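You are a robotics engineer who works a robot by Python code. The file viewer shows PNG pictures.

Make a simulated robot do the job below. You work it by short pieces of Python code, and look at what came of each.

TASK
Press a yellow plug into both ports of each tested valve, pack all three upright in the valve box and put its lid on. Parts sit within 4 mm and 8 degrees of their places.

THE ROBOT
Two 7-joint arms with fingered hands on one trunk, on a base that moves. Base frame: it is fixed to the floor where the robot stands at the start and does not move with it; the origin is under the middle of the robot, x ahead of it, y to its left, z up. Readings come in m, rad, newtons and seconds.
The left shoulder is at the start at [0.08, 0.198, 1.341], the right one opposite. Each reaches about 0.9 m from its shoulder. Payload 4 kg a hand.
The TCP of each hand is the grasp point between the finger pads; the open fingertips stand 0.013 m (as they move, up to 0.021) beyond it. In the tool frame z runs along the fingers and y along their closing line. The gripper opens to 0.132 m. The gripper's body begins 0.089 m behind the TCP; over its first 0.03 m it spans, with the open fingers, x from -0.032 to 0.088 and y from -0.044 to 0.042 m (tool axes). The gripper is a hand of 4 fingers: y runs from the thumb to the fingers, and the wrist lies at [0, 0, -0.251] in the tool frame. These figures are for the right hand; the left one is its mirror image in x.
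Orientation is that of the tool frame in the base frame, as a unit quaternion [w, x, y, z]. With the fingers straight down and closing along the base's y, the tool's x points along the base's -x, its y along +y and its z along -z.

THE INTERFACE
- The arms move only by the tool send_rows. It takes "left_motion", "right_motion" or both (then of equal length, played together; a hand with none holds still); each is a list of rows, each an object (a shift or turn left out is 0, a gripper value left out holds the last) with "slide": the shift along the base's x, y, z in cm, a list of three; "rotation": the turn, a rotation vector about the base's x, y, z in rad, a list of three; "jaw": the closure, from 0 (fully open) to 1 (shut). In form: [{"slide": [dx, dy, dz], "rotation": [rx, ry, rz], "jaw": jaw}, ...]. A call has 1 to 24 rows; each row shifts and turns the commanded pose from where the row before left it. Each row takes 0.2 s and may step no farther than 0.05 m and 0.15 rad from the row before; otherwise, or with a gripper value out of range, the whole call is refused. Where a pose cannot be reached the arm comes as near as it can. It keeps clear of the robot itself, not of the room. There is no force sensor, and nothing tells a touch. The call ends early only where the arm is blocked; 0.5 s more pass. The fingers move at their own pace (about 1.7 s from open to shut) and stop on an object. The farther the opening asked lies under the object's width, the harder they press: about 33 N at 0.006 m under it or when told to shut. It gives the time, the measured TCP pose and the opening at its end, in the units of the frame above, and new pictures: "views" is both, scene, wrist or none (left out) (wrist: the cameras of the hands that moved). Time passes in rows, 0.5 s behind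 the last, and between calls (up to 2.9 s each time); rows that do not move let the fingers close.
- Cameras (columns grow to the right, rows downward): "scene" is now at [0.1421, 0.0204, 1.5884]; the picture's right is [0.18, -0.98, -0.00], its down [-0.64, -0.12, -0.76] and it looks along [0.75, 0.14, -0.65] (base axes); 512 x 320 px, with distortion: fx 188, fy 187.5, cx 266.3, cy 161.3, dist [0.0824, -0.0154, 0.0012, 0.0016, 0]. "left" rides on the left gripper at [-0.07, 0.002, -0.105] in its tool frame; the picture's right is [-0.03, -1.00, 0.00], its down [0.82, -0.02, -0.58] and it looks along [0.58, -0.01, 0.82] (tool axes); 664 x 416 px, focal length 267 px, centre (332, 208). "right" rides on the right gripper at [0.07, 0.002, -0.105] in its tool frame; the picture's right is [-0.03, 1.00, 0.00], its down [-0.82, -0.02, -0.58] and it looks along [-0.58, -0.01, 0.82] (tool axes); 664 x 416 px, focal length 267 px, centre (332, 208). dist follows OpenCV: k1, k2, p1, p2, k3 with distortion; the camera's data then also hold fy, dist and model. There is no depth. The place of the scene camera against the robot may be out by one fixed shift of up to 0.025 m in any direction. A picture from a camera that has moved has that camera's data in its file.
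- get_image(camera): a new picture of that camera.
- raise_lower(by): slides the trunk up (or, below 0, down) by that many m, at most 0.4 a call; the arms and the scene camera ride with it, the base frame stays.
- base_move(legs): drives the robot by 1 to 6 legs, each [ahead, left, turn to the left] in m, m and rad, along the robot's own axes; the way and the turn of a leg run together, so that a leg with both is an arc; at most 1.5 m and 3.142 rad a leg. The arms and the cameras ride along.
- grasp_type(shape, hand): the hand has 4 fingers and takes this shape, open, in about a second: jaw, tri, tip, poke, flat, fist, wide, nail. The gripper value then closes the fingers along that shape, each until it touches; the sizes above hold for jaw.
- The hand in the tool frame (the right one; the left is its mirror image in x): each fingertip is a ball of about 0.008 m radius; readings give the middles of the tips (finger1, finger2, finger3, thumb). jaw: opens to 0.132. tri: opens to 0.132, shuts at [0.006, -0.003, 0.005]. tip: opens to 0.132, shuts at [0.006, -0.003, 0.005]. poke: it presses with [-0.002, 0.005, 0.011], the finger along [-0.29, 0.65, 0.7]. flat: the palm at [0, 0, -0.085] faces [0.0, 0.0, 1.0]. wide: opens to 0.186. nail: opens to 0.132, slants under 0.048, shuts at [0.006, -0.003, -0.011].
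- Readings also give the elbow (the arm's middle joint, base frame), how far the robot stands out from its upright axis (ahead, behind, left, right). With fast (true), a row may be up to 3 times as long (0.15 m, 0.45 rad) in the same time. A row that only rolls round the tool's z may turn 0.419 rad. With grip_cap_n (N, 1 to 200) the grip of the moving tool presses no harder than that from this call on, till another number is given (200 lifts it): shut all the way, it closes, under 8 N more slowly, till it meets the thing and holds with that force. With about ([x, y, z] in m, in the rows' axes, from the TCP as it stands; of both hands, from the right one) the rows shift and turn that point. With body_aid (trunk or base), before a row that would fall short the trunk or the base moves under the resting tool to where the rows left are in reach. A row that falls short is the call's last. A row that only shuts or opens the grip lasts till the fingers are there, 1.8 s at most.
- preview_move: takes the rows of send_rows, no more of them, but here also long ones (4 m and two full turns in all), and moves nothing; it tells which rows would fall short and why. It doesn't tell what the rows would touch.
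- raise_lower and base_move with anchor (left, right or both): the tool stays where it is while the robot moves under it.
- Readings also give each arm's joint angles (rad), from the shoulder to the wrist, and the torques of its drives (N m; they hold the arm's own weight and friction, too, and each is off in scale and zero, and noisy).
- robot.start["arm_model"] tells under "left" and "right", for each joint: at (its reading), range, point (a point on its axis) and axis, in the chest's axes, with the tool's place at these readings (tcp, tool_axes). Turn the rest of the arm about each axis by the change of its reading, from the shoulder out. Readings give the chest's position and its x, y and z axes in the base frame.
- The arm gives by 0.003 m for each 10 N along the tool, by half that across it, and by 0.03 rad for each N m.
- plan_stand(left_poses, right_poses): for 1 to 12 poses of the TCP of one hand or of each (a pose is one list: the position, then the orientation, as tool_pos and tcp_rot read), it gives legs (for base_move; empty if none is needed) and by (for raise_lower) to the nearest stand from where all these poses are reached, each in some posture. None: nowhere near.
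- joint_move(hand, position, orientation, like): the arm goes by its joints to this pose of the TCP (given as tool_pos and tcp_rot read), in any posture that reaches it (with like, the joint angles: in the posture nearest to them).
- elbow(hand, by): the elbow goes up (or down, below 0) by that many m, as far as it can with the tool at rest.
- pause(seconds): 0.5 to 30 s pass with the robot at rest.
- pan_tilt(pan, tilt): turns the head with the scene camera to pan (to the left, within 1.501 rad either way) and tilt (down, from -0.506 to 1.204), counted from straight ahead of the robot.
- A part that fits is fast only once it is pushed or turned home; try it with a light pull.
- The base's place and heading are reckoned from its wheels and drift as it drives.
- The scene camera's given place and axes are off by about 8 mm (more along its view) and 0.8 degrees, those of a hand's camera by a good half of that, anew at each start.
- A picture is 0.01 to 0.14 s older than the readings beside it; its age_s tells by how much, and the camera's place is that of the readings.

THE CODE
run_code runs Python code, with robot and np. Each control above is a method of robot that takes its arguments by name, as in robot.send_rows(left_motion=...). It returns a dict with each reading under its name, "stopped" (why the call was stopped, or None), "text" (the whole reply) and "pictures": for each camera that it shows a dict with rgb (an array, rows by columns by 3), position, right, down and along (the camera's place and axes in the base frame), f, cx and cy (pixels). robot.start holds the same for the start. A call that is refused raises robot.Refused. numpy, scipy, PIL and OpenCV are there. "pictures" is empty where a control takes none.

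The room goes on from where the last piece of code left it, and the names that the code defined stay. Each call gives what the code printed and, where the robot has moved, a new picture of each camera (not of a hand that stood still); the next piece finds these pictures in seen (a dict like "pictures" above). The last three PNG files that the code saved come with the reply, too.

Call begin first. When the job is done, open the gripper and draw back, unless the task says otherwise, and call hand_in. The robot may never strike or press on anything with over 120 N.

Request:
begin()

```text
The code runs in /workdir/runs/start0.
t: 0.0
left_tool_pos: [0.4106, 0.2047, 0.9979]
left_tcp_rot: [0.0, 0.0, 1.0, -0.001]
left_opening: 0.1319
left_shape: jaw
left_fingertips: [[-0.0174, 0.0739, 0.0053], [0.0179, 0.0732, 0.0047], [0.0174, -0.0741, 0.0042], [-0.018, -0.0745, 0.0056]]
left_joint angles: [0.023, -0.731, 1.634, 1.148, 1.883, 2.824, -2.852]
left_joint torques: [0.68, 7.94, 11.81, 3.98, -0.12, 0.15, 0.02]
left_elbow: [0.121, 0.1986, 1.1424]
right_tool_pos: [0.4055, -0.2136, 0.9974]
right_tcp_rot: [-0.001, 0.0, 1.0, 0.001]
right_opening: 0.1318
right_shape: jaw
right_fingertips: [[0.0186, 0.0741, 0.0047], [-0.0183, 0.0738, 0.0047], [-0.0184, -0.0746, 0.0047], [0.018, -0.0736, 0.0052]]
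right_joint angles: [0.049, -0.74, 1.618, 1.182, 1.847, 2.861, 0.227]
right_joint torques: [-0.76, 6.79, 11.6, 6.93, -0.06, 0.05, -0.06]
right_elbow: [0.1199, -0.2, 1.1365]
trunk travel left (down, up): [-0.75, 0.09]
robot x, y, heading: [-0.0009, 0.0014, -0.0]
stands out: [0.505, 0.275, 0.288, 0.296]
chest position: [0.0008, -0.0007, 1.34]
chest axes: [[1.0, 0.0, -0.0012], [0.0, 1.0, 0.0], [0.0012, 0.0, 1.0]]
head pan, tilt: [0.183, 0.702]
at 0 s; pictures: scene, right, left
```

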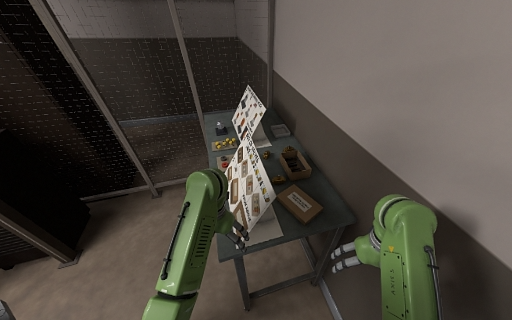

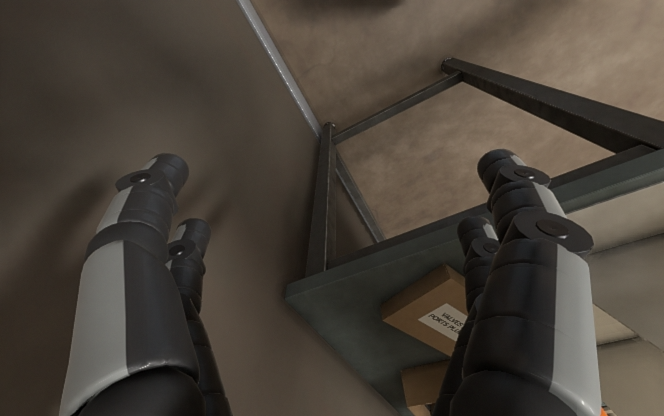

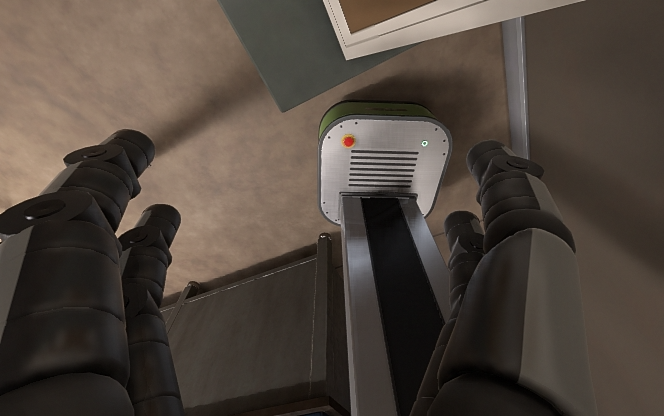

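```python
from PIL import Image
import cv2, json
print(robot.start.keys())
for k,v in robot.start['pictures'].items():
    print(k,{a:b for a,b in v.items() if a!='rgb'})
print(robot.start['arm_model'])
im=robot.start['pictures']['scene']['rgb']
Image.fromarray(im[70:270,180:380]).resize((1200,1200),Image.BICUBIC).save('a.png')
```

```text
dict_keys(['stopped', 'text', 't', 'left_tool_pos', 'left_tcp_rot', 'left_opening', 'left_shape', 'left_fingertips', 'left_joint angles', 'left_joint torques', 'left_elbow', 'right_tool_pos', 'right_tcp_rot', 'right_opening', 'right_shape', 'right_fingertips', 'right_joint angles', 'right_joint torques', 'right_elbow', 'trunk travel left (down, up)', 'robot x, y, heading', 'stands out', 'chest position', 'chest axes', 'head pan, tilt', 'pictures', 'arm_model'])
scene {'position': array([0.1421, 0.0204, 1.5884]), 'right': array([ 1.828e-01, -9.831e-01, -2.000e-04]), 'down': array([-0.6358, -0.118 , -0.7628]), 'along': array([ 0.7499,  0.1396, -0.6466]), 'f': 188.0, 'cx': 266.3, 'cy': 161.3, 'fy': 187.5, 'dist': array([ 0.0824, -0.0154,  0.0012,  0.0016,  0.    ]), 'model': 'radial', 'age_s': 0.036}
right {'position': array([ 0.337 , -0.2107,  1.1021]), 'right': array([ 2.410e-02,  9.997e-01, -2.000e-04]), 'down': array([ 0.8172, -0.0196,  0.576 ]), 'along': array([ 0.5758, -0.014 , -0.8175]), 'f': 267.2, 'cx': 332.0, 'cy': 208.0, 'age_s': 0.043}
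left {'position': array([0.4806, 0.2062, 1.1017]), 'right': array([ 2.630e-02, -9.997e-01, -5.000e-04]), 'down': array([-0.8159, -0.0217,  0.5777]), 'along': array([-0.5775, -0.0147, -0.8162]), 'f': 267.2, 'cx': 332.0, 'cy': 208.0, 'age_s': 0.035}
{'left': {'at': [0.02286, -0.73094, 1.63398, 1.14878, 1.88269, 2.82324, -2.85274], 'range': [[-1.8675, 1.8675], [-1.15192, 2.16421], [-0.45379, 1.65806], [0.03491, 2.56563], [-2.86234, 2.86234], [-2.86234, 2.86234], [-3.00197, 3.00197]], 'point': [[0.0782, 0.1976, 0.1003], [0.0783, 0.1976, 0.0002], [-0.0336, 0.195, -0.1249], [0.1206, 0.1985, -0.2004], [0.2238, 0.2009, -0.1871], [0.4076, 0.2051, -0.0908], [0.4077, 0.205, -0.1608]], 'axis': [[-0.0012, 0.0, 1.0], [0.0229, -0.9997, 0.0], [0.0229, -0.9997, 0.0], [0.0229, -0.9997, 0.0], [-0.8857, -0.0203, -0.4638], [-0.8312, 0.2467, 0.4981], [-0.0021, 0.0011, 1.0]], 'slides': [False, False, False, False, False, False, False], 'tcp': [0.4081, 0.2048, -0.3422], 'tool_axes': [[-1.0, -0.0006, -0.0021], [-0.0006, 1.0, -0.0011], [0.0021, -0.0011, -1.0]]}, 'right': {'at': [0.04922, -0.73915, 1.61757, 1.18211, 1.84691, 2.86007, 0.22689], 'range': [[-1.8675, 1.8675], [-1.15192, 2.16421], [-0.45379, 1.65806], [0.03491, 2.56563], [-2.86234, 2.86234], [-2.86234, 2.86234], [-3.00197, 3.00197]], 'point': [[0.0782, -0.1975, 0.1003], [0.0783, -0.1975, 0.0002], [-0.0345, -0.192, -0.124], [0.1177, -0.1994, -0.2033], [0.2206, -0.2045, -0.189], [0.4034, -0.2135, -0.0912], [0.4035, -0.2135, -0.1612]], 'axis': [[0.0012, 0.0, -1.0], [-0.0492, -0.9988, 0.0], [-0.0492, -0.9988, 0.0], [-0.0492, -0.9988, 0.0], [0.8808, -0.0434, 0.4715], [0.8445, 0.1948, -0.4989], [0.0016, -0.0001, -1.0]], 'slides': [False, False, False, False, False, False, False], 'tcp': [0.4038, -0.2135, -0.3425], 'tool_axes': [[-1.0, 0.0001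, -0.0016], [0.0001, 1.0, -0.0001], [0.0016, -0.0001, -1.0]]}}
at 0 s; pictures: a.png
```

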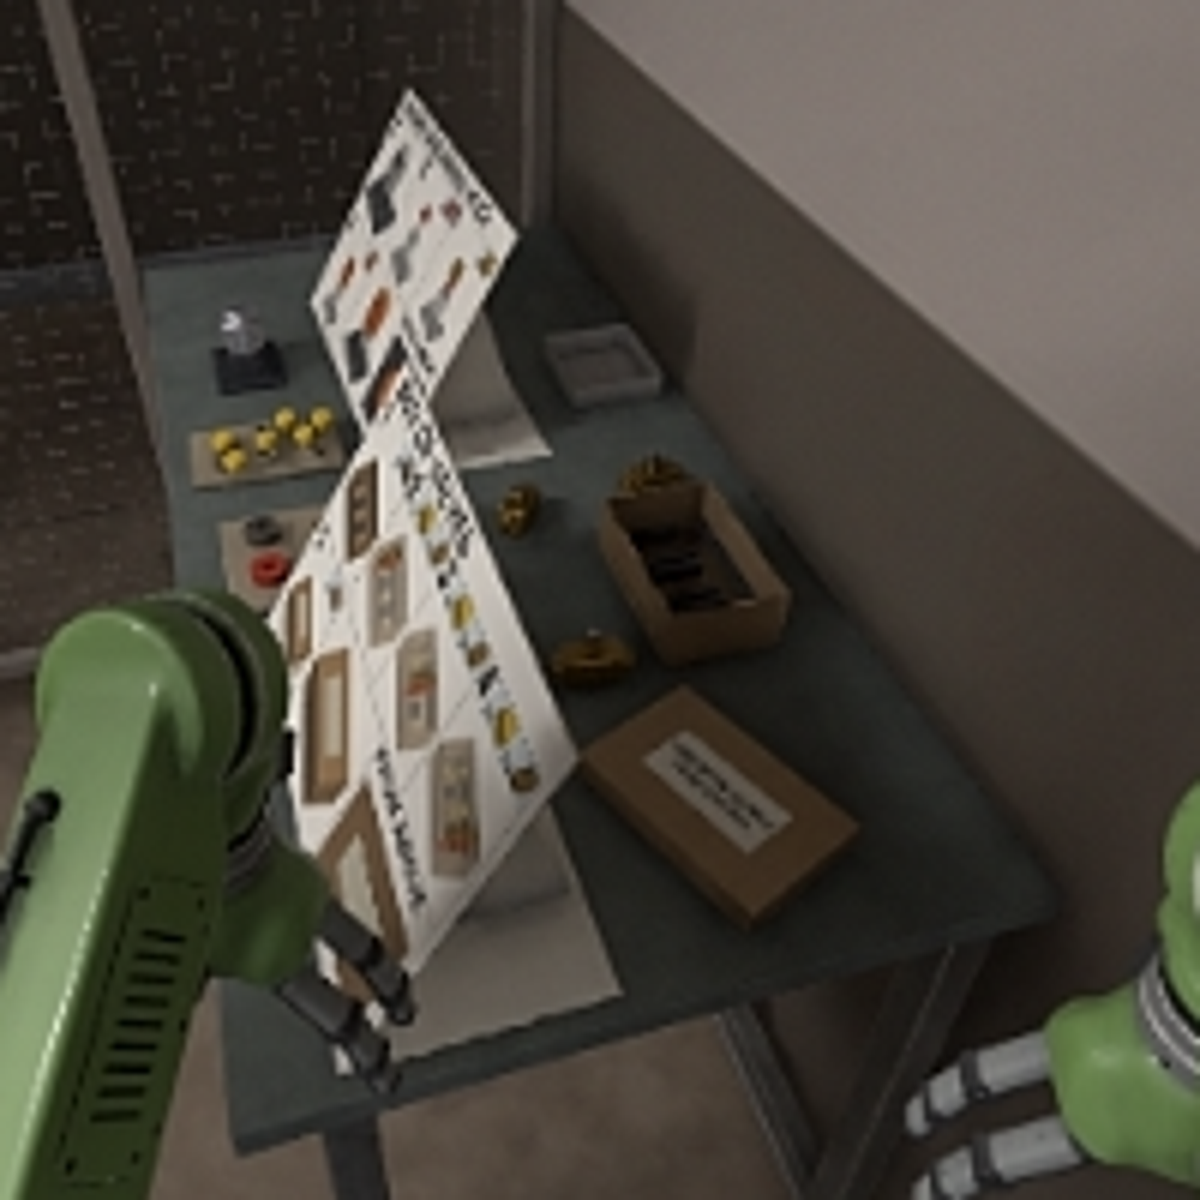

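```python
from scipy.spatial.transform import Rotation as R
def ray(p,u,v):
    f=p['f']; fy=p.get('fy',f)
    if 'dist' in p and p['dist'] is not None:
        K=np.array([[f,0,p['cx']],[0,fy,p['cy']],[0,0,1.]])
        x,y=cv2.undistortPointsIter(np.array([[[u,v]]],float),K,np.array(p['dist'],float),None,None,(3,50,1e-9))[0,0]
    else:
        x=(u-p['cx'])/f; y=(v-p['cy'])/fy
    d=x*np.array(p['right'])+y*np.array(p['down'])+np.array(p['along'])
    return np.array(p['position'],float), d/np.linalg.norm(d)
def onz(p,u,v,z):
    o,d=ray(p,u,v); return o+d*(z-o[2])/d[2]
def proj(p,X):
    X=np.atleast_2d(np.array(X,float))-np.array(p['position'])
    c=np.stack([X@np.array(p['right']),X@np.array(p['down']),X@np.array(p['along'])],1)
    f=p['f']; fy=p.get('fy',f)
    x=c[:,0]/c[:,2]; y=c[:,1]/c[:,2]
    if 'dist' in p and p['dist'] is not None:
        k1,k2,p1,p2,k3=p['dist']; r2=x*x+y*y; s=1+k1*r2+k2*r2*r2+k3*r2**3
        x,y=x*s+2*p1*x*y+p2*(r2+2*x*x), y*s+p1*(r2+2*y*y)+2*p2*x*y
    return np.stack([x*f+p['cx'],y*fy+p['cy']],1).squeeze()
def tri(obs):
    A=np.zeros((3,3));b=np.zeros(3)
    rs=[ray(*o) for o in obs]
    for o,d in rs:
        M=np.eye(3)-np.outer(d,d);A+=M;b+=M@o
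    X=np.linalg.solve(A,b)
    return X,[float(np.linalg.norm(np.cross(X-o,d))) for o,d in rs]
def crop(p,x0,y0,x1,y1,s,name,grid=None,gain=1.0):
    im=p['rgb'] if isinstance(p,dict) else p
    c=im[y0:y1,x0:x1].astype(float)
    if gain!=1: c=255*(np.clip(c/255,0,1))**(1/gain)
    c=cv2.resize(c.astype(np.uint8),None,fx=s,fy=s,interpolation=cv2.INTER_CUBIC)
    if grid:
        for x in range((x0//grid+1)*grid,x1,grid):
            X=int((x-x0+0.5)*s); cv2.line(c,(X,0),(X,8),(0,255,255),1); cv2.putText(c,str(x),(X-12,20),0,0.4,(0,255,255),1)
        for y in range((y0//grid+1)*grid,y1,grid):
            Y=int((y-y0+0.5)*s); cv2.line(c,(0,Y),(8,Y),(0,255,255),1); cv2.putText(c,str(y),(10,Y+4),0,0.4,(0,255,255),1)
    Image.fromarray(c).save(name)
np.set_printoptions(precision=4,suppress=True)
S0=robot.start['pictures']['scene']
r=robot.pan_tilt(pan=0.9,tilt=0.7); P1=r['pictures']['scene']
crop(P1,0,0,512,320,2,'a.png',50,1.4)
r=robot.pan_tilt(pan=1.5,tilt=0.7); P2=r['pictures']['scene']
crop(P2,0,0,512,320,2,'b.png',50,1.4)
crop(S0,0,0,512,320,2,'c.png',50,1.4)
```

```text
at 3 s; pictures: scene, a.png, b.png, c.png
```

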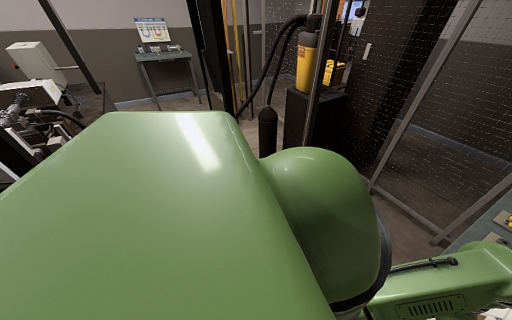

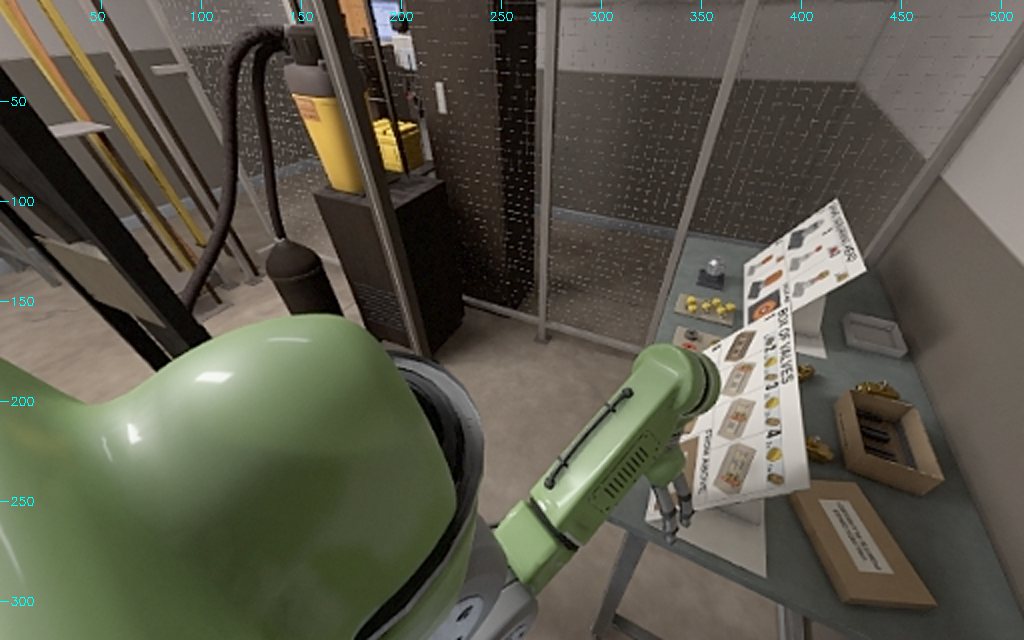

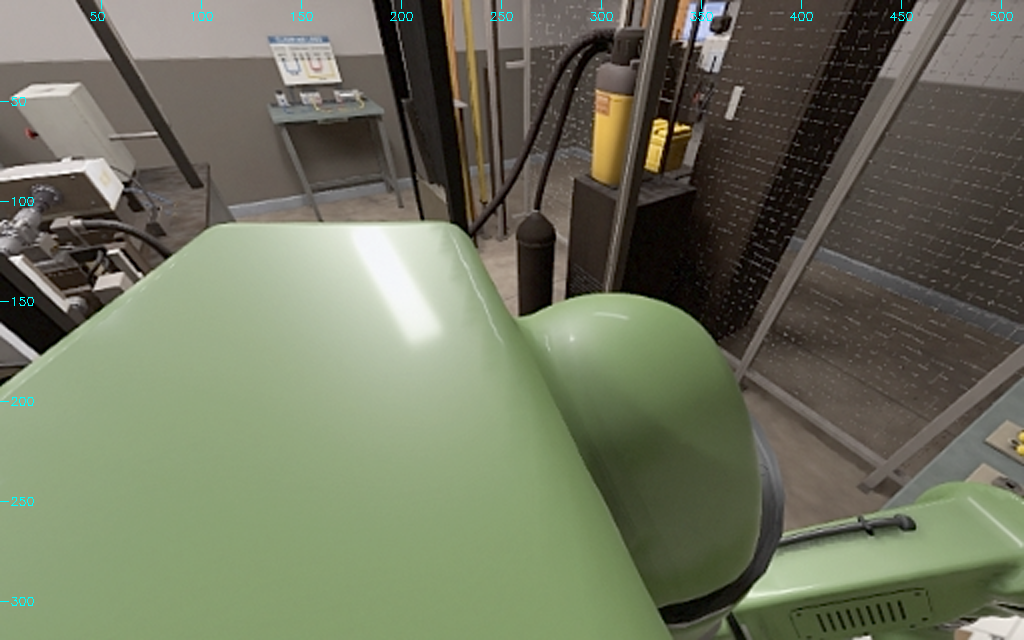

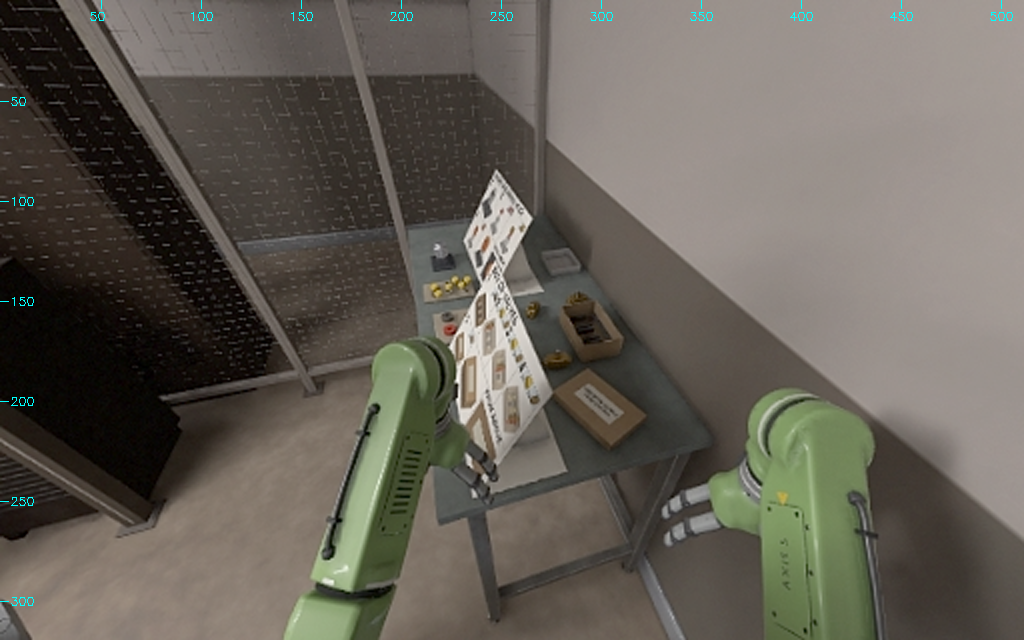

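```python
for n,(u,v) in dict(legL=(247.5,311),legR=(314,285),post1=(156,195),post2=(68,262),cab=(90,215),wallbase=(337,315),fence_b=(185,185)).items():
    print(n,onz(S0,u,v,0))
for z in (0.7,0.75,0.8,0.85):
    print(z,[onz(S0,u,v,z)[:2] for u,v in [(219,259),(355,219),(204,114),(272,108)]])
RW=robot.start['pictures']['right']; LW=robot.start['pictures']['left']
print(tri([(S0,355,219),(RW,285,298)]))
print(tri([(S0,219,259),(LW,281,112)]))
print(onz(RW,447,62,0),onz(RW,330,125,0))
for n,(u,v) in dict(post1=(271,170),post2=(214,180),bottle=(160,160),x=(110,150)).items():
    print(n,onz(P1,u,v,0))
```

```text
legL [0.4612 0.2072 0.    ]
legR [ 0.6902 -0.2255  0.    ]
post1 [1.2302 1.4089 0.    ]
post2 [0.5346 1.6406 0.    ]
cab [0.9173 1.8485 0.    ]
wallbase [ 0.5541 -0.366   0.    ]
fence_b [1.4123 1.1865 0.    ]
0.7 [array([0.4703, 0.2966]), array([ 0.7951, -0.3324]), array([1.7946, 0.977 ]), array([2.0697, 0.3161])]
0.75 [array([0.4518, 0.281 ]), array([ 0.7583, -0.3125]), array([1.7016, 0.9232]), array([1.9612, 0.2995])]
0.8 [array([0.4334, 0.2655]), array([ 0.7216, -0.2927]), array([1.6086, 0.8694]), array([1.8527, 0.2828])]
0.85 [array([0.4149, 0.2499]), array([ 0.6848, -0.2728]), array([1.5156, 0.8155]), array([1.7442, 0.2662])]
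(array([ 0.7046, -0.2896,  0.8276]), [0.007401466169455761, 0.007401466169455797])
(array([0.4119, 0.2488, 0.8577]), [0.0012276204121333429, 0.0012276204121332481])
[0.4729 0.2049 0.    ] [ 0.6929 -0.2277  0.    ]
post1 [1.2109 1.3909 0.    ]
post2 [0.583  1.6739 0.    ]
bottle [0.2118 2.437  0.    ]
x [-0.2312  3.0616  0.    ]
at 3 s; pictures: none, as the robot has not moved
```

```python
for n,(u,v) in dict(foot=(325,237),foot2=(195,287),wallb=(530,170),wallb2=(515,20),base1=(320,150),base2=(452,150)).items():
    print(n,onz(LW,u,v,0))
for n,(u,v) in dict(box=(297,175),lid=(300,205),v1=(278,180),v2=(266,156),v3=(289,150),plugs=(224,145),red=(225,165),cardbase1=(283,236),cardbase2=(237,249),c2base=(272,146),tray=(281,132),bulb=(221,132)).items():
    X=onz(S0,u,v,0.85); print(n,X, 0.89*X[0]+0.455*X[1], -0.455*X[0]+0.89*X[1])
for sl in ([0,0,15],[-10,0,10],[-5,0,15],[0,0,25]):
    r=robot.preview_move(left_motion=[{'slide':sl}],right_motion=[{'slide':sl}])
    print(sl,r['text'])
```

```text
foot [-0.4943  0.2196  0.    ]
foot2 [-0.9406  1.0455  0.    ]
wallb [-0.0612 -0.7161  0.    ]
wallb2 [ 0.4937 -0.4101  0.    ]
base1 [0.0107 0.247  0.    ]
base2 [ 0.0261 -0.3307  0.    ]
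box [ 0.9133 -0.01    0.85  ] 0.808284693293893 -0.4244997314354712
lid [ 0.7123 -0.0356  0.85  ] 0.617742819175663 -0.35572971698296924
v1 [0.8554 0.0887 0.85  ] 0.8016043805593341 -0.31028777696489973
v2 [1.0489 0.1911 0.85  ] 1.02047543937451 -0.3071560621378334
v3 [1.138  0.0551 0.85  ] 1.0378832244835927 -0.46874513668430184
plugs [1.114  0.4914 0.85  ] 1.2151001347144932 -0.06949562447128504
red [0.9205 0.414  0.85  ] 1.0076579915289374 -0.050384837282590966
cardbase1 [0.545  0.0262 0.85  ] 0.4969435634896262 -0.2246634561560133
cardbase2 [0.4609 0.1954 0.85  ] 0.4991148620271891 -0.03578869385159694
c2base [1.1622 0.1713 0.85  ] 1.1122723809950663 -0.37630211783791134
tray [1.3502 0.1343 0.85  ] 1.262727431882819 -0.494839698055556
bulb [1.268 0.571 0.85 ] 1.3882932741434637 -0.06871388479482399
[0, 0, 15] left hand would fall short: row 1 (row 1: joint 3, 6 at its end (1 is at the shoulder); short by 0.143 m and 0.0 rad; no clear posture reaches the last pose from here; it does with the base -0.141 m ahead and 0.141 to the left; it does with the tool turned by [0.0, -0.524, 0.0] rad about the base axes; with body_aid the robot looks for a place from which the rows are in reach)
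right hand would fall short: row 1 (row 1: joint 3, 6 at its end (1 is at the shoulder); short by 0.144 m and 0.0 rad; no clear posture reaches the last pose from here; it does with the base -0.141 m ahead and 0.141 to the left; it does with the tool turned by [0.0, -0.524, 0.0] rad about the base axes; with body_aid the robot looks for a place from which the rows are in reach)
left fingertips at the last pose, as now bent (base frame): [[0.428, 0.279, 1.143], [0.392, 0.279, 1.143], [0.392, 0.131, 1.143], [0.428, 0.131, 1.143]]
right fingertips at the last pose, as now bent (base frame): [[0.387, -0.14, 1.142], [0.423, -0.14, 1.142], [0.423, -0.288, 1.142], [0.387, -0.288, 1.142]]
[-10, 0, 10] left hand would fall short: row 1 (row 1: joint 3, 6 at its end (1 is at the shoulder); short by 0.132 m and 0.0 rad; no clear posture reaches the last pose from here; it does with the base -0.212 m ahead and 0.212 to the left; it does with the tool turned by [0.0, -0.524, 0.0] rad about the base axes; with body_aid the robot looks for a place from which the rows are in reach)
right hand would fall short: row 1 (row 1: joint 3, 6 at its end (1 is at the shoulder); short by 0.132 m and 0.0 rad; no clear posture reaches the last pose from here; it does with the base -0.212 m ahead and 0.212 to the left; with body_aid the robot looks for a place from which the rows are in reach)
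left fingertips at the last pose, as now bent (base frame): [[0.328, 0.279, 1.093], [0.292, 0.279, 1.093], [0.292, 0.131, 1.093], [0.328, 0.131, 1.093]]
right fingertips at the last pose, as now bent (base frame): [[0.287, -0.14, 1.092], [0.323, -0.14, 1.092], [0.323, -0.288, 1.092], [0.287, -0.288, 1.092]]
[-5, 0, 15] left hand would fall short: row 1 (row 1: joint 3, 6 at its end (1 is at the shoulder); short by 0.151 m and 0.0 rad; no clear posture reaches the last pose from here; it does with the base -0.2 m ahead and 0.0 to the left; it does with the tool turned by [0.0, -0.524, 0.0] rad about the base axes; with body_aid the robot looks for a place from which the rows are in reach)
right hand would fall short: row 1 (row 1: joint 3, 6 at its end (1 is at the shoulder); short by 0.151 m and 0.0 rad; no clear posture reaches the last pose from here; it does with the base -0.212 m ahead and 0.212 to the left; with body_aid the robot looks for a place from which the rows are in reach)
left fingertips at the last pose, as now bent (base frame): [[0.378, 0.279, 1.143], [0.342, 0.279, 1.143], [0.342, 0.131, 1.143], [0.378, 0.131, 1.143]]
right fingertips at the last pose, as now bent (base frame): [[0.337, -0.14, 1.142], [0.373, -0.14, 1.142], [0.373, -0.288, 1.142], [0.337, -0.288, 1.142]]
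[0, 0, 25] left hand would fall short: row 1 (row 1: joint 3, 6 at its end (1 is at the shoulder); short by 0.243 m and 0.0 rad; no clear posture reaches the last pose from here; it does with the base -0.212 m ahead and 0.212 to the left; with body_aid the robot looks for a place from which the rows are in reach)
right hand would fall short: row 1 (row 1: joint 3, 6 at its end (1 is at the shoulder); short by 0.244 m and 0.0 rad; no clear posture reaches the last pose from here; with body_aid the robot looks for a place from which the rows are in reach)
left fingertips at the last pose, as now bent (base frame): [[0.428, 0.279, 1.243], [0.392, 0.279, 1.243], [0.392, 0.131, 1.243], [0.428, 0.131, 1.243]]
right fingertips at the last pose, as now bent (base frame): [[0.387, -0.14, 1.242], [0.423, -0.14, 1.242], [0.423, -0.288, 1.242], [0.387, -0.288, 1.242]]
at 3 s; pictures: scene
```

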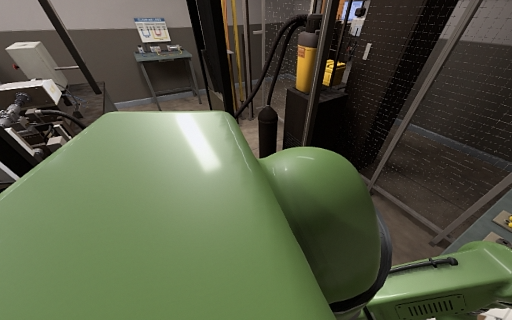

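```python
r=robot.raise_lower(by=0.085); print(r['text'])
robot.pan_tilt(pan=0.5,tilt=0.8)
r=robot.base_move(legs=[[-0.19,0.64,0]]); print(r['text'])
P3=r['pictures']['scene']
crop(P3,0,0,512,320,2,'a.png',50,1.4)
LW2=robot.get_image(camera='left')['pictures']['left']
crop(LW2,0,0,664,416,1,'b.png',50,1.4)
```

```text
t: 4.4
left_tool_pos: [0.4117, 0.2049, 1.0807]
left_tcp_rot: [-0.001, 0.0, 1.0, -0.001]
left_opening: 0.1319
left_shape: jaw
left_fingertips: [[-0.0174, 0.0739, 0.0053], [0.0179, 0.0732, 0.0047], [0.0174, -0.0741, 0.0042], [-0.018, -0.0745, 0.0056]]
left_joint angles: [0.023, -0.742, 1.667, 1.122, 1.897, 2.806, -2.838]
left_joint torques: [0.65, 7.89, 12.05, 3.88, -0.21, 0.19, -0.02]
left_elbow: [0.1201, 0.2019, 1.2283]
right_tool_pos: [0.4056, -0.2141, 1.0802]
right_tcp_rot: [-0.001, 0.0, 1.0, 0.001]
right_opening: 0.1318
right_shape: jaw
right_fingertips: [[0.0186, 0.0741, 0.0047], [-0.0183, 0.0738, 0.0047], [-0.0184, -0.0746, 0.0047], [0.018, -0.0736, 0.0052]]
right_joint angles: [0.049, -0.752, 1.651, 1.159, 1.855, 2.85, 0.236]
right_joint torques: [-0.93, 6.94, 11.82, 6.69, -0.13, 0.13, -0.1]
right_elbow: [0.1202, -0.1988, 1.2229]
trunk travel left (down, up): [-0.835, 0.005]
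robot x, y, heading: [-0.0009, 0.0014, -0.0]
stands out: [0.506, 0.275, 0.288, 0.296]
chest position: [0.001, -0.0009, 1.4226]
chest axes: [[1.0, 0.0, -0.001], [0.0, 1.0, 0.0], [0.001, 0.0, 1.0]]
head pan, tilt: [1.501, 0.702]
t: 9.7
left_tool_pos: [0.2236, 0.8294, 1.0819]
left_tcp_rot: [0.001, -0.005, 1.0, -0.002]
left_opening: 0.1319
left_shape: jaw
left_fingertips: [[-0.0174, 0.0739, 0.0053], [0.0179, 0.0732, 0.0047], [0.0174, -0.0741, 0.0042], [-0.018, -0.0745, 0.0056]]
left_joint angles: [0.021, -0.745, 1.672, 1.121, 1.895, 2.81, -2.838]
left_joint torques: [0.18, 7.7, 11.89, 4.03, -0.09, 0.22, 0.06]
left_elbow: [-0.0602, 0.817, 1.2279]
right_tool_pos: [0.2231, 0.4106, 1.0823]
right_tcp_rot: [-0.001, -0.006, 1.0, -0.001]
right_opening: 0.1318
right_shape: jaw
right_fingertips: [[0.0186, 0.0741, 0.0047], [-0.0183, 0.0738, 0.0047], [-0.0184, -0.0746, 0.0047], [0.018, -0.0736, 0.0052]]
right_joint angles: [0.051, -0.754, 1.653, 1.157, 1.855, 2.85, 0.234]
right_joint torques: [-0.05, 6.93, 11.35, 6.98, -0.03, 0.01, -0.12]
right_elbow: [-0.065, 0.4201, 1.2219]
trunk travel left (down, up): [-0.831, 0.009]
robot x, y, heading: [-0.1856, 0.6184, 0.012]
stands out: [0.505, 0.275, 0.29, 0.294]
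chest position: [-0.1852, 0.6226, 1.4208]
chest axes: [[1.0, 0.0098, -0.0004], [-0.0098, 0.9999, -0.0031], [0.0003, 0.0031, 1.0]]
head pan, tilt: [0.499, 0.799]
at 10 s; pictures: scene, right, left, a.png, b.png
```

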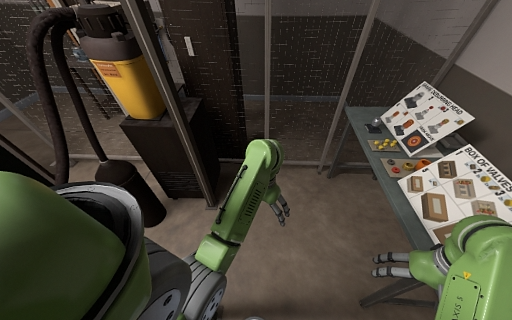

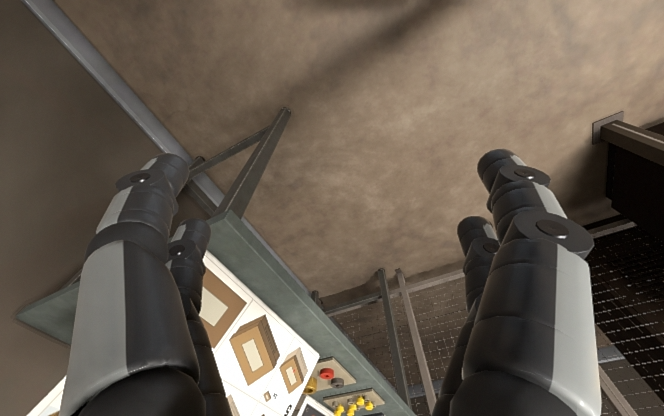

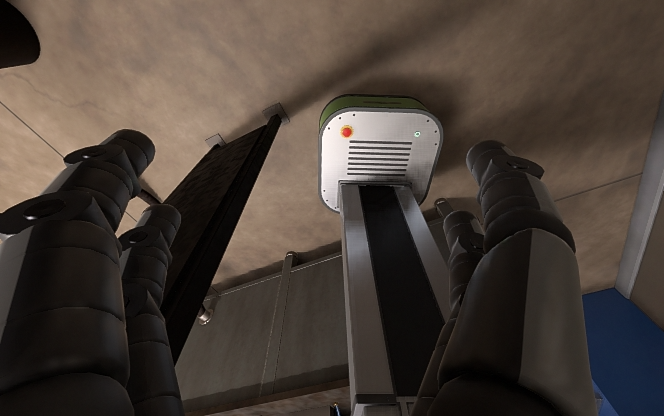

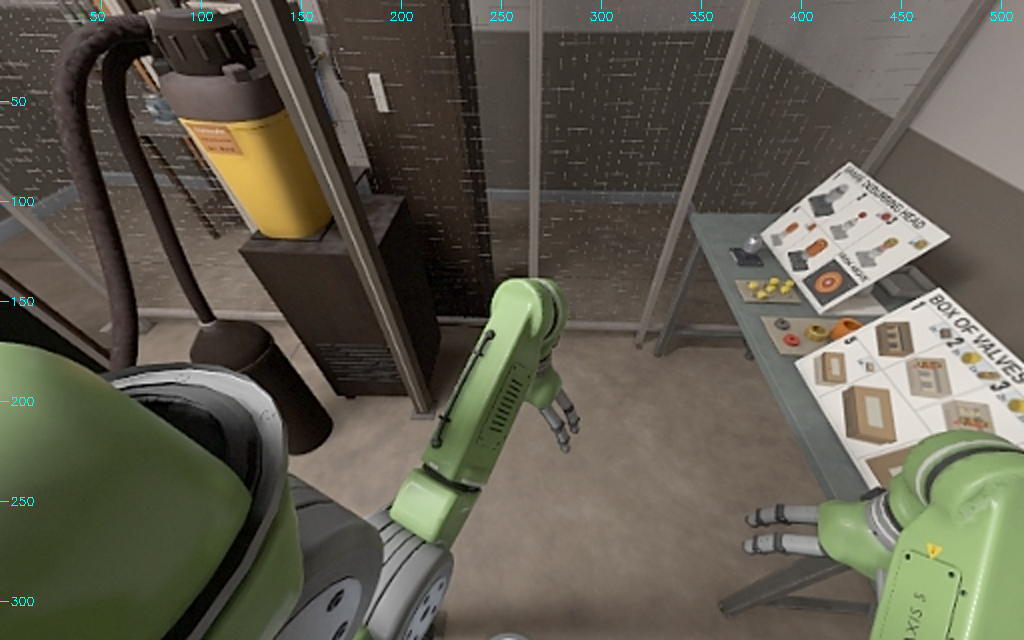

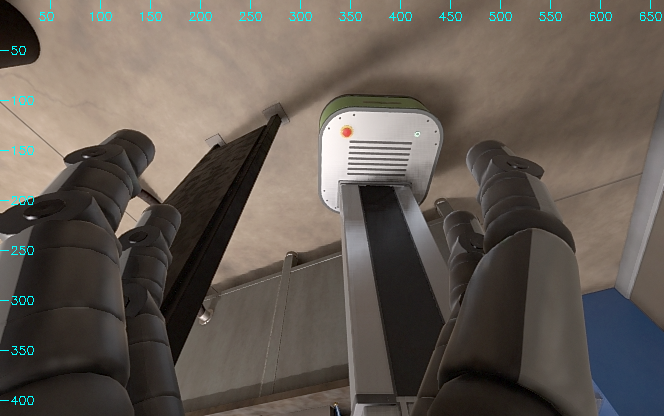

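```python
def st(X): return np.array([0.89*X[0]+0.455*X[1], -0.455*X[0]+0.89*X[1]])
for n,(u,v) in dict(p=(276,114),p2=(215,142),p3=(290,254),p4=(440,202),bot=(20,50)).items():
    X=onz(LW2,u,v,0); print(n,X,st(X))
for n,(u,v) in dict(post2=(211,206),post1=(320,172),legfar=(329,177),legnear=(361,306),bottle=(150,222),cab=(170,197)).items():
    X=onz(P3,u,v,0); print(n,X,st(X))
print(st([-0.1856,0.6184]))
print(tri([(P3,345,107),(S0,204,114)]))
print(tri([(P3,425,81),(S0,248,85)]),tri([(P3,475,118),(S0,266,109)]),tri([(P3,469,145),(S0,246,133)]))
```

```text
p [-0.0523  1.058   0.    ] [0.4348 0.9654]
p2 [-0.1896  1.3501  0.    ] [0.4456 1.2879]
p3 [-0.9015  1.0431  0.    ] [-0.3278  1.3386]
p4 [-0.4859  0.2187  0.    ] [-0.3329  0.4157]
bot [0.1537 2.0139 0.    ] [1.0532 1.7224]
post2 [0.5378 1.6319 0.    ] [1.2212 1.2077]
post1 [ 1.4983  0.8301 -0.    ] [1.7112 0.057 ]
legfar [1.4754 0.7197 0.    ] [ 1.6405 -0.0308]
legnear [0.4587 0.2228 0.    ] [ 0.5096 -0.0104]
bottle [0.1514 2.0045 0.    ] [1.0468 1.7151]
cab [ 0.4214  2.064  -0.    ] [1.3142 1.6453]
[0.1162 0.6348]
(array([1.4849, 0.8001, 0.8558]), [0.009447140679988498, 0.009447140679988577])
(array([1.4968, 0.407 , 1.1208]), [0.0015454289736279352, 0.0015454289736276843]) (array([1.1377, 0.2076, 1.1181]), [0.002478766063503945, 0.0024787660635037833]) (array([0.8804, 0.2555, 1.1166]), [0.00289146139618849, 0.002891461396188352])
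at 10 s; pictures: none, as the robot has not moved
```

```python
robot.pan_tilt(pan=0.0,tilt=0.8)
r=robot.base_move(legs=[[0.04,-0.08,0],[0,0,-1.11]]); print(r['stopped'],r['robot x, y, heading'],st(r['robot x, y, heading']))
P4=r['pictures']['scene']
r=robot.base_move(legs=[[0,0.62,0]]); print(r['stopped'],r['robot x, y, heading'],st(r['robot x, y, heading']))
P5=r['pictures']['scene']
crop(P5,100,40,420,260,4,'a.png',20,1.2)
```

```text
None [-0.1433, 0.532, -1.094] [0.1145 0.5387]
None [0.3992, 0.8143, -1.096] [0.7258 0.5431]
at 19 s; pictures: scene, right, left, a.png
```

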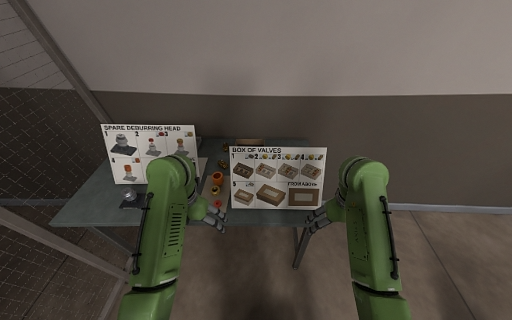

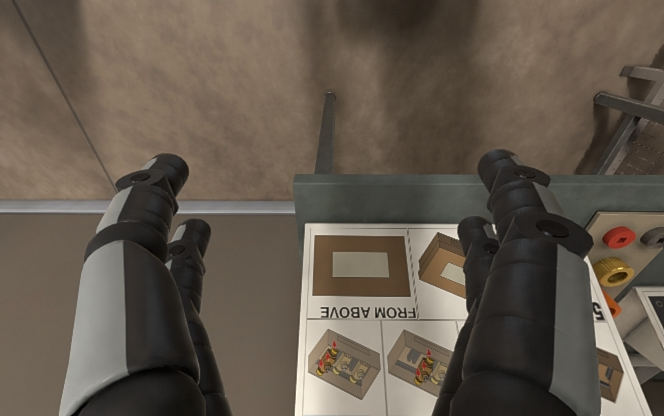

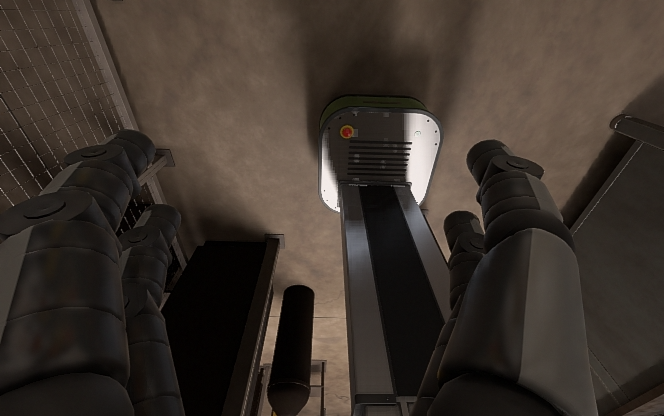

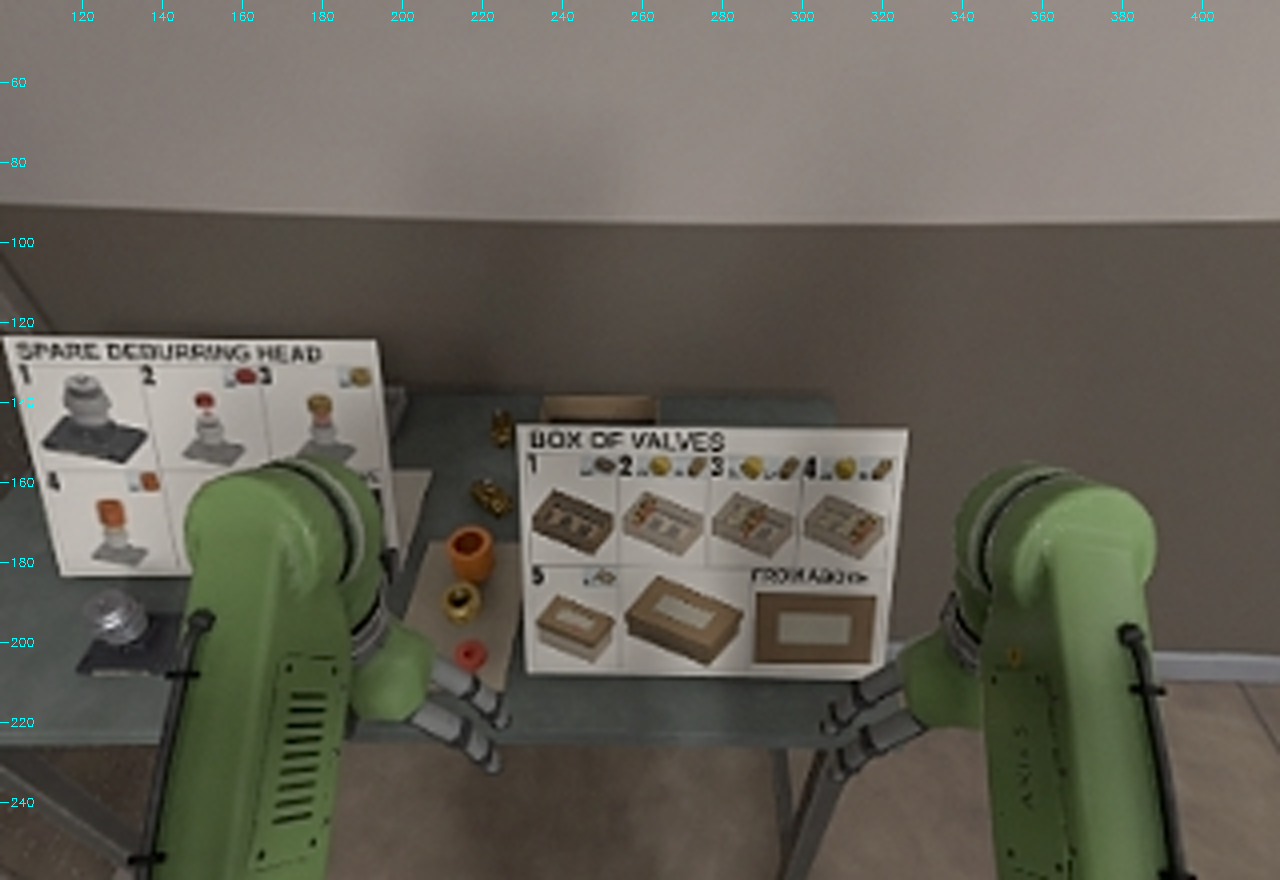

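```python
TH=-1.097
Rt=R.from_euler('z',TH).as_matrix()   # table frame: a (toward wall), b (left), z
def W(p): return Rt@np.array(p,float)
def T(p): return Rt.T@np.array(p,float)
last={'r':r}
def upd(r):
    last['r']=r; return r
def q2m(q): return R.from_quat([q[1],q[2],q[3],q[0]]).as_matrix()
def m2q(M):
    q=R.from_matrix(M).as_quat(); return [float(q[3]),float(q[0]),float(q[1]),float(q[2])]
def pose(h,r=None):
    r=r or last['r']; return np.array(r[h+'_tool_pos']),q2m(r[h+'_tcp_rot'])
DOWN=np.array([[-1,0,0],[0,1,0],[0,0,-1.]])
def ori(yaw=0,pitch=0,roll=0):
    # table-frame: yaw about z applied to DOWN first, then pitch (fingers swing toward +a), roll (fingers swing toward +b); degrees
    return Rt@R.from_euler('x',roll,degrees=True).as_matrix()@R.from_euler('y',-pitch,degrees=True).as_matrix()@R.from_euler('z',yaw,degrees=True).as_matrix()@DOWN
def mkrows(p0,M0,p1,M1,step=0.03,rstep=0.12,n=None):
    d=np.array(p1)-p0; rv=R.from_matrix(M1@M0.T).as_rotvec()
    if n is None: n=max(1,int(np.ceil(max(np.linalg.norm(d)/step,np.linalg.norm(rv)/rstep))))
    return [{'slide':[float(x) for x in d/n*100],'rotation':[float(x) for x in rv/n]} for i in range(n)]
def show(h,r=None):
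    r=r or last['r']; p,M=pose(h,r)
    print(h,'T',T(p),'z-axis',T(M[:,2]),'y-axis',T(M[:,1]),'open',r[h+'_opening'],'q',r[h+'_joint angles'],'stopped',r['stopped'])
def goto(h,p=None,M=None,jaw=None,step=0.03,rstep=0.12,views=None,quiet=False,**kw):
    p0,M0=pose(h)
    p1=p0 if p is None else W(p); M1=M0 if M is None else M
    rows=mkrows(p0,M0,p1,M1,step,rstep)
    if jaw is not None: rows[0]['jaw']=float(jaw)
    while rows:
        a=dict(kw); a[h+'_motion']=rows[:24]; rows=rows[24:]
        if views and not rows: a['views']=views
        r=upd(robot.send_rows(**a))
        if r['stopped']: print('STOPPED',r['stopped']); break
    if not quiet: show(h)
    return r
def prev(h,p,M):
    p0,M0=pose(h)
    return robot.preview_move(**{h+'_motion':mkrows(p0,M0,W(p),M,0.08,0.3)})['text']
def img(c): return robot.get_image(camera=c)['pictures'][c]
show('left');show('right');print(T(list(r['robot x, y, heading'][:2])+[0]))
print(prev('right',[-0.10,0.70,1.08],ori(0,25)))
```

```text
left T [-0.1333  0.9366  1.0822] z-axis [-0.0024 -0.0038 -1.    ] y-axis [-0.0059  1.     -0.0038] open 0.1319 q [0.023, -0.745, 1.672, 1.121, 1.895, 2.81, -2.84] stopped None
right T [-0.1353  0.5212  1.0813] z-axis [-0.0034 -0.0021 -1.    ] y-axis [-0.0059  1.     -0.0021] open 0.1318 q [0.049, -0.756, 1.655, 1.159, 1.855, 2.852, 0.236] stopped None
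[-0.5425  0.7268  0.    ]
every row is in reach
right fingertips at the last pose, as now bent (base frame): [[0.634, 0.455, 1.069], [0.648, 0.426, 1.085], [0.517, 0.359, 1.084], [0.502, 0.388, 1.069]]
at 19 s; pictures: scene
```

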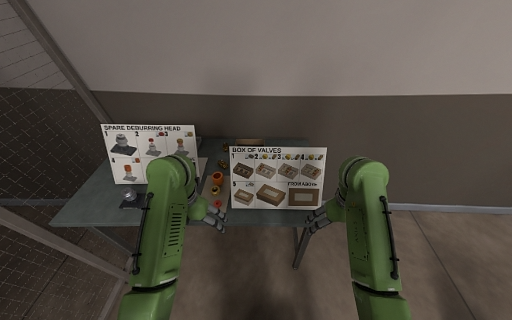

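```python
upd(robot.grasp_type(shape='wide',hand='right'))
goto('right',[-0.03,0.62,1.06],ori(0,25))
A1=img('right')
goto('right',[-0.03,0.76,1.06],ori(0,25))
A2=img('right')
for nm,A in (('a.png',A1),('b.png',A2)):
    Image.fromarray(A['rgb'][::-1,::-1]).resize((1328,832),Image.BICUBIC).save(nm)
```

```text
right T [-0.0286  0.6236  1.0589] z-axis [ 0.4149 -0.0014 -0.9098] y-axis [0.0035 1.     0.0001] open 0.1856 q [-0.265, -0.374, 0.997, 1.543, 2.267, 2.175, 1.037] stopped None
right T [-0.0315  0.7578  1.0617] z-axis [ 0.4263 -0.0036 -0.9046] y-axis [-0.0049  1.     -0.0063] open 0.1856 q [-0.606, -0.169, 0.932, 1.36, 2.126, 2.176, 1.319] stopped None
at 23 s; pictures: scene, right, a.png, b.png
```

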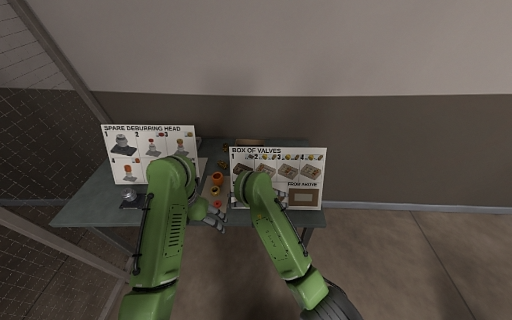

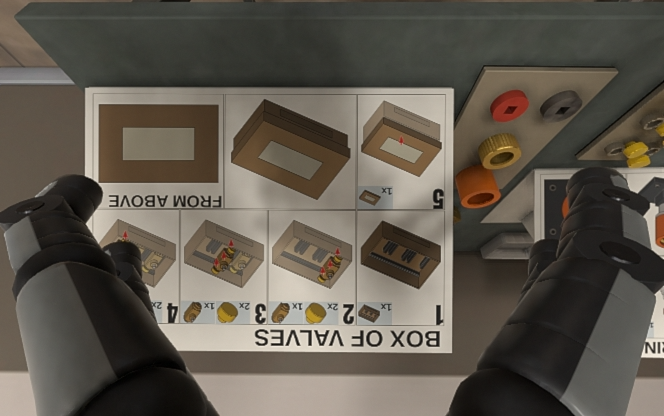

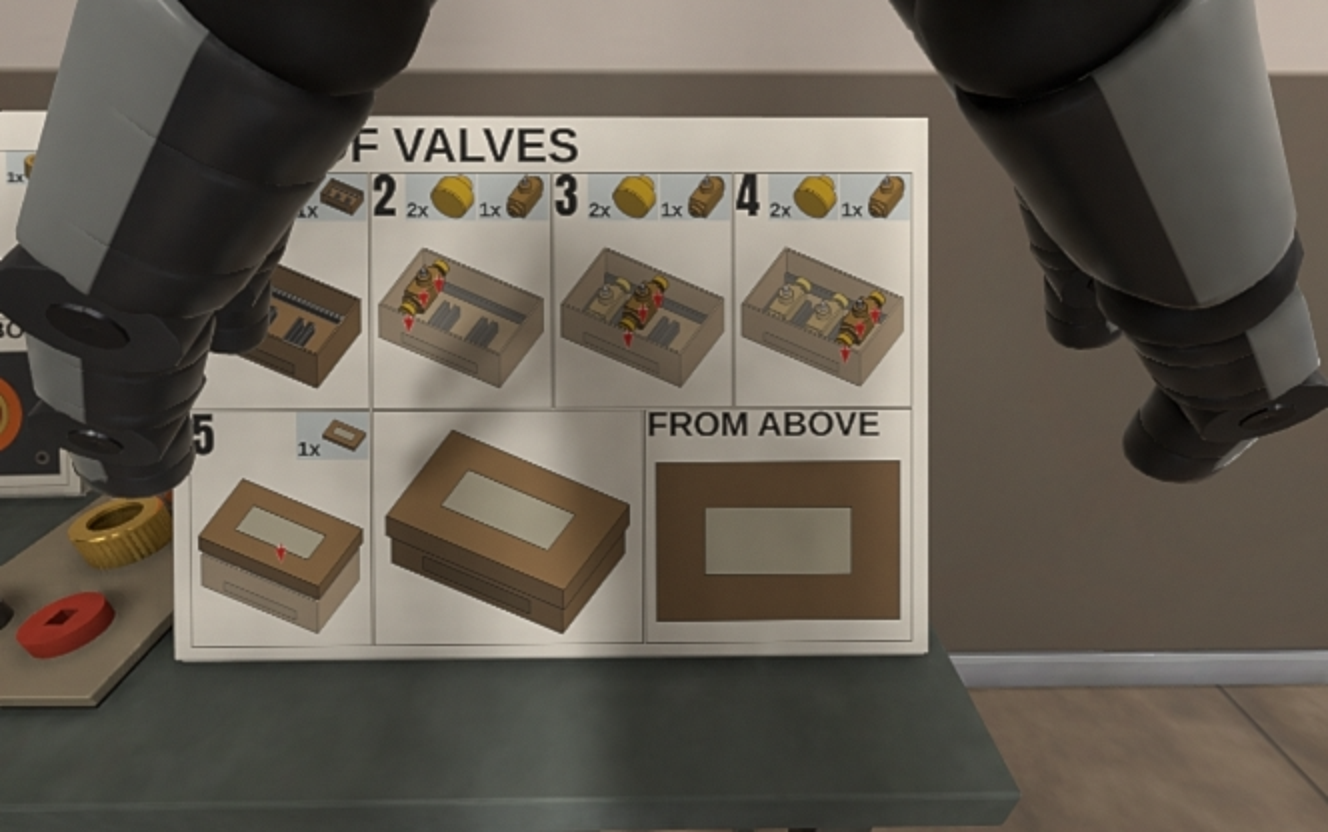

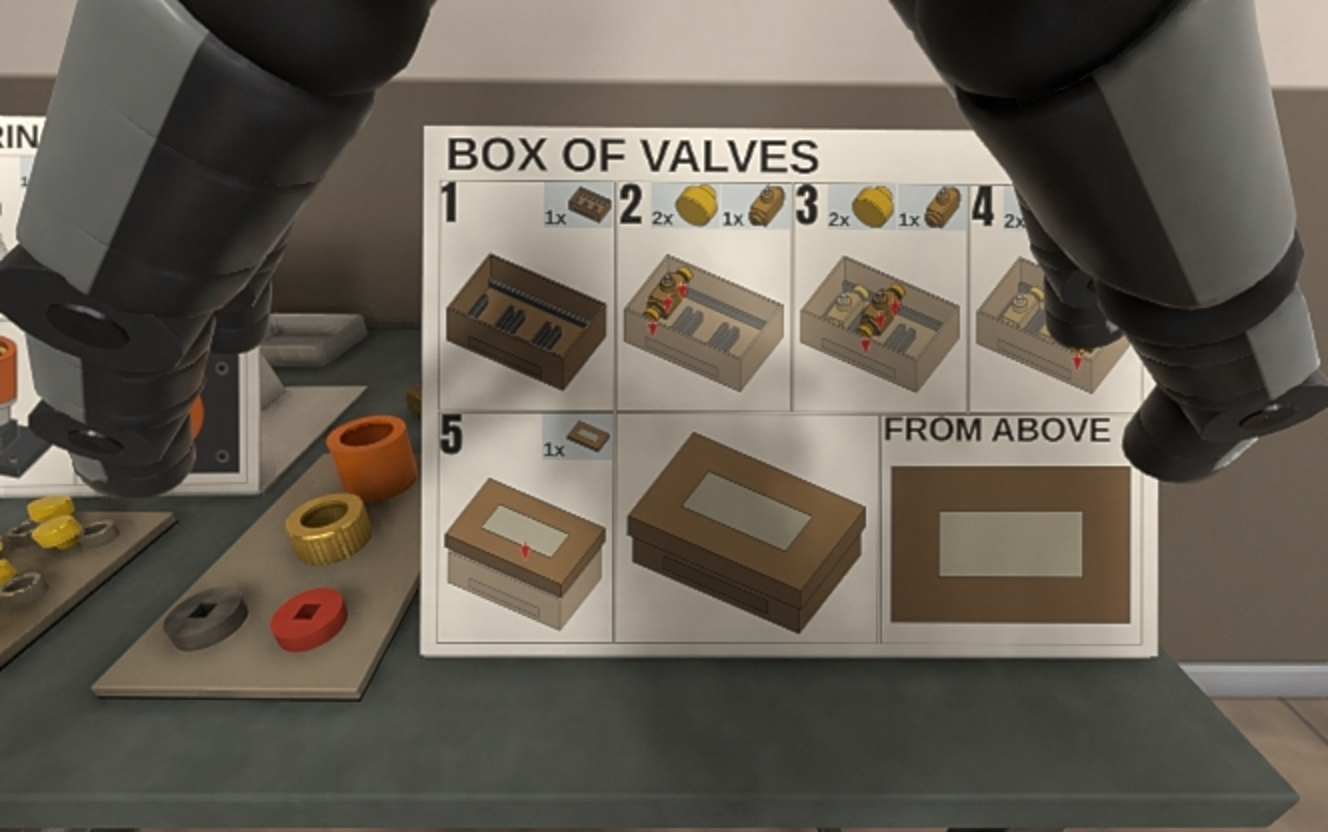

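```python
goto('right',[0.075,0.765,1.075],ori(0,25))
A3=img('right')
goto('right',[0.075,0.62,1.075],ori(0,25))
A4=img('right')
crop(A3['rgb'][::-1,::-1],100,40,560,260,3,'a.png')
crop(A4['rgb'][::-1,::-1],100,40,560,260,3,'b.png')
```

```text
right T [0.0753 0.7658 1.0753] z-axis [ 0.4228  0.005  -0.9062] y-axis [-0.0037  1.      0.0038] open 0.1856 q [-0.489, 0.23, 0.75, 1.066, 2.267, 2.028, 1.328] stopped None
right T [0.0736 0.6199 1.0734] z-axis [ 0.4252 -0.0039 -0.9051] y-axis [ 0.0034  1.     -0.0027] open 0.1856 q [-0.199, 0.023, 0.85, 1.241, 2.353, 2.07, 1.047] stopped None
at 27 s; pictures: scene, right, a.png, b.png
```

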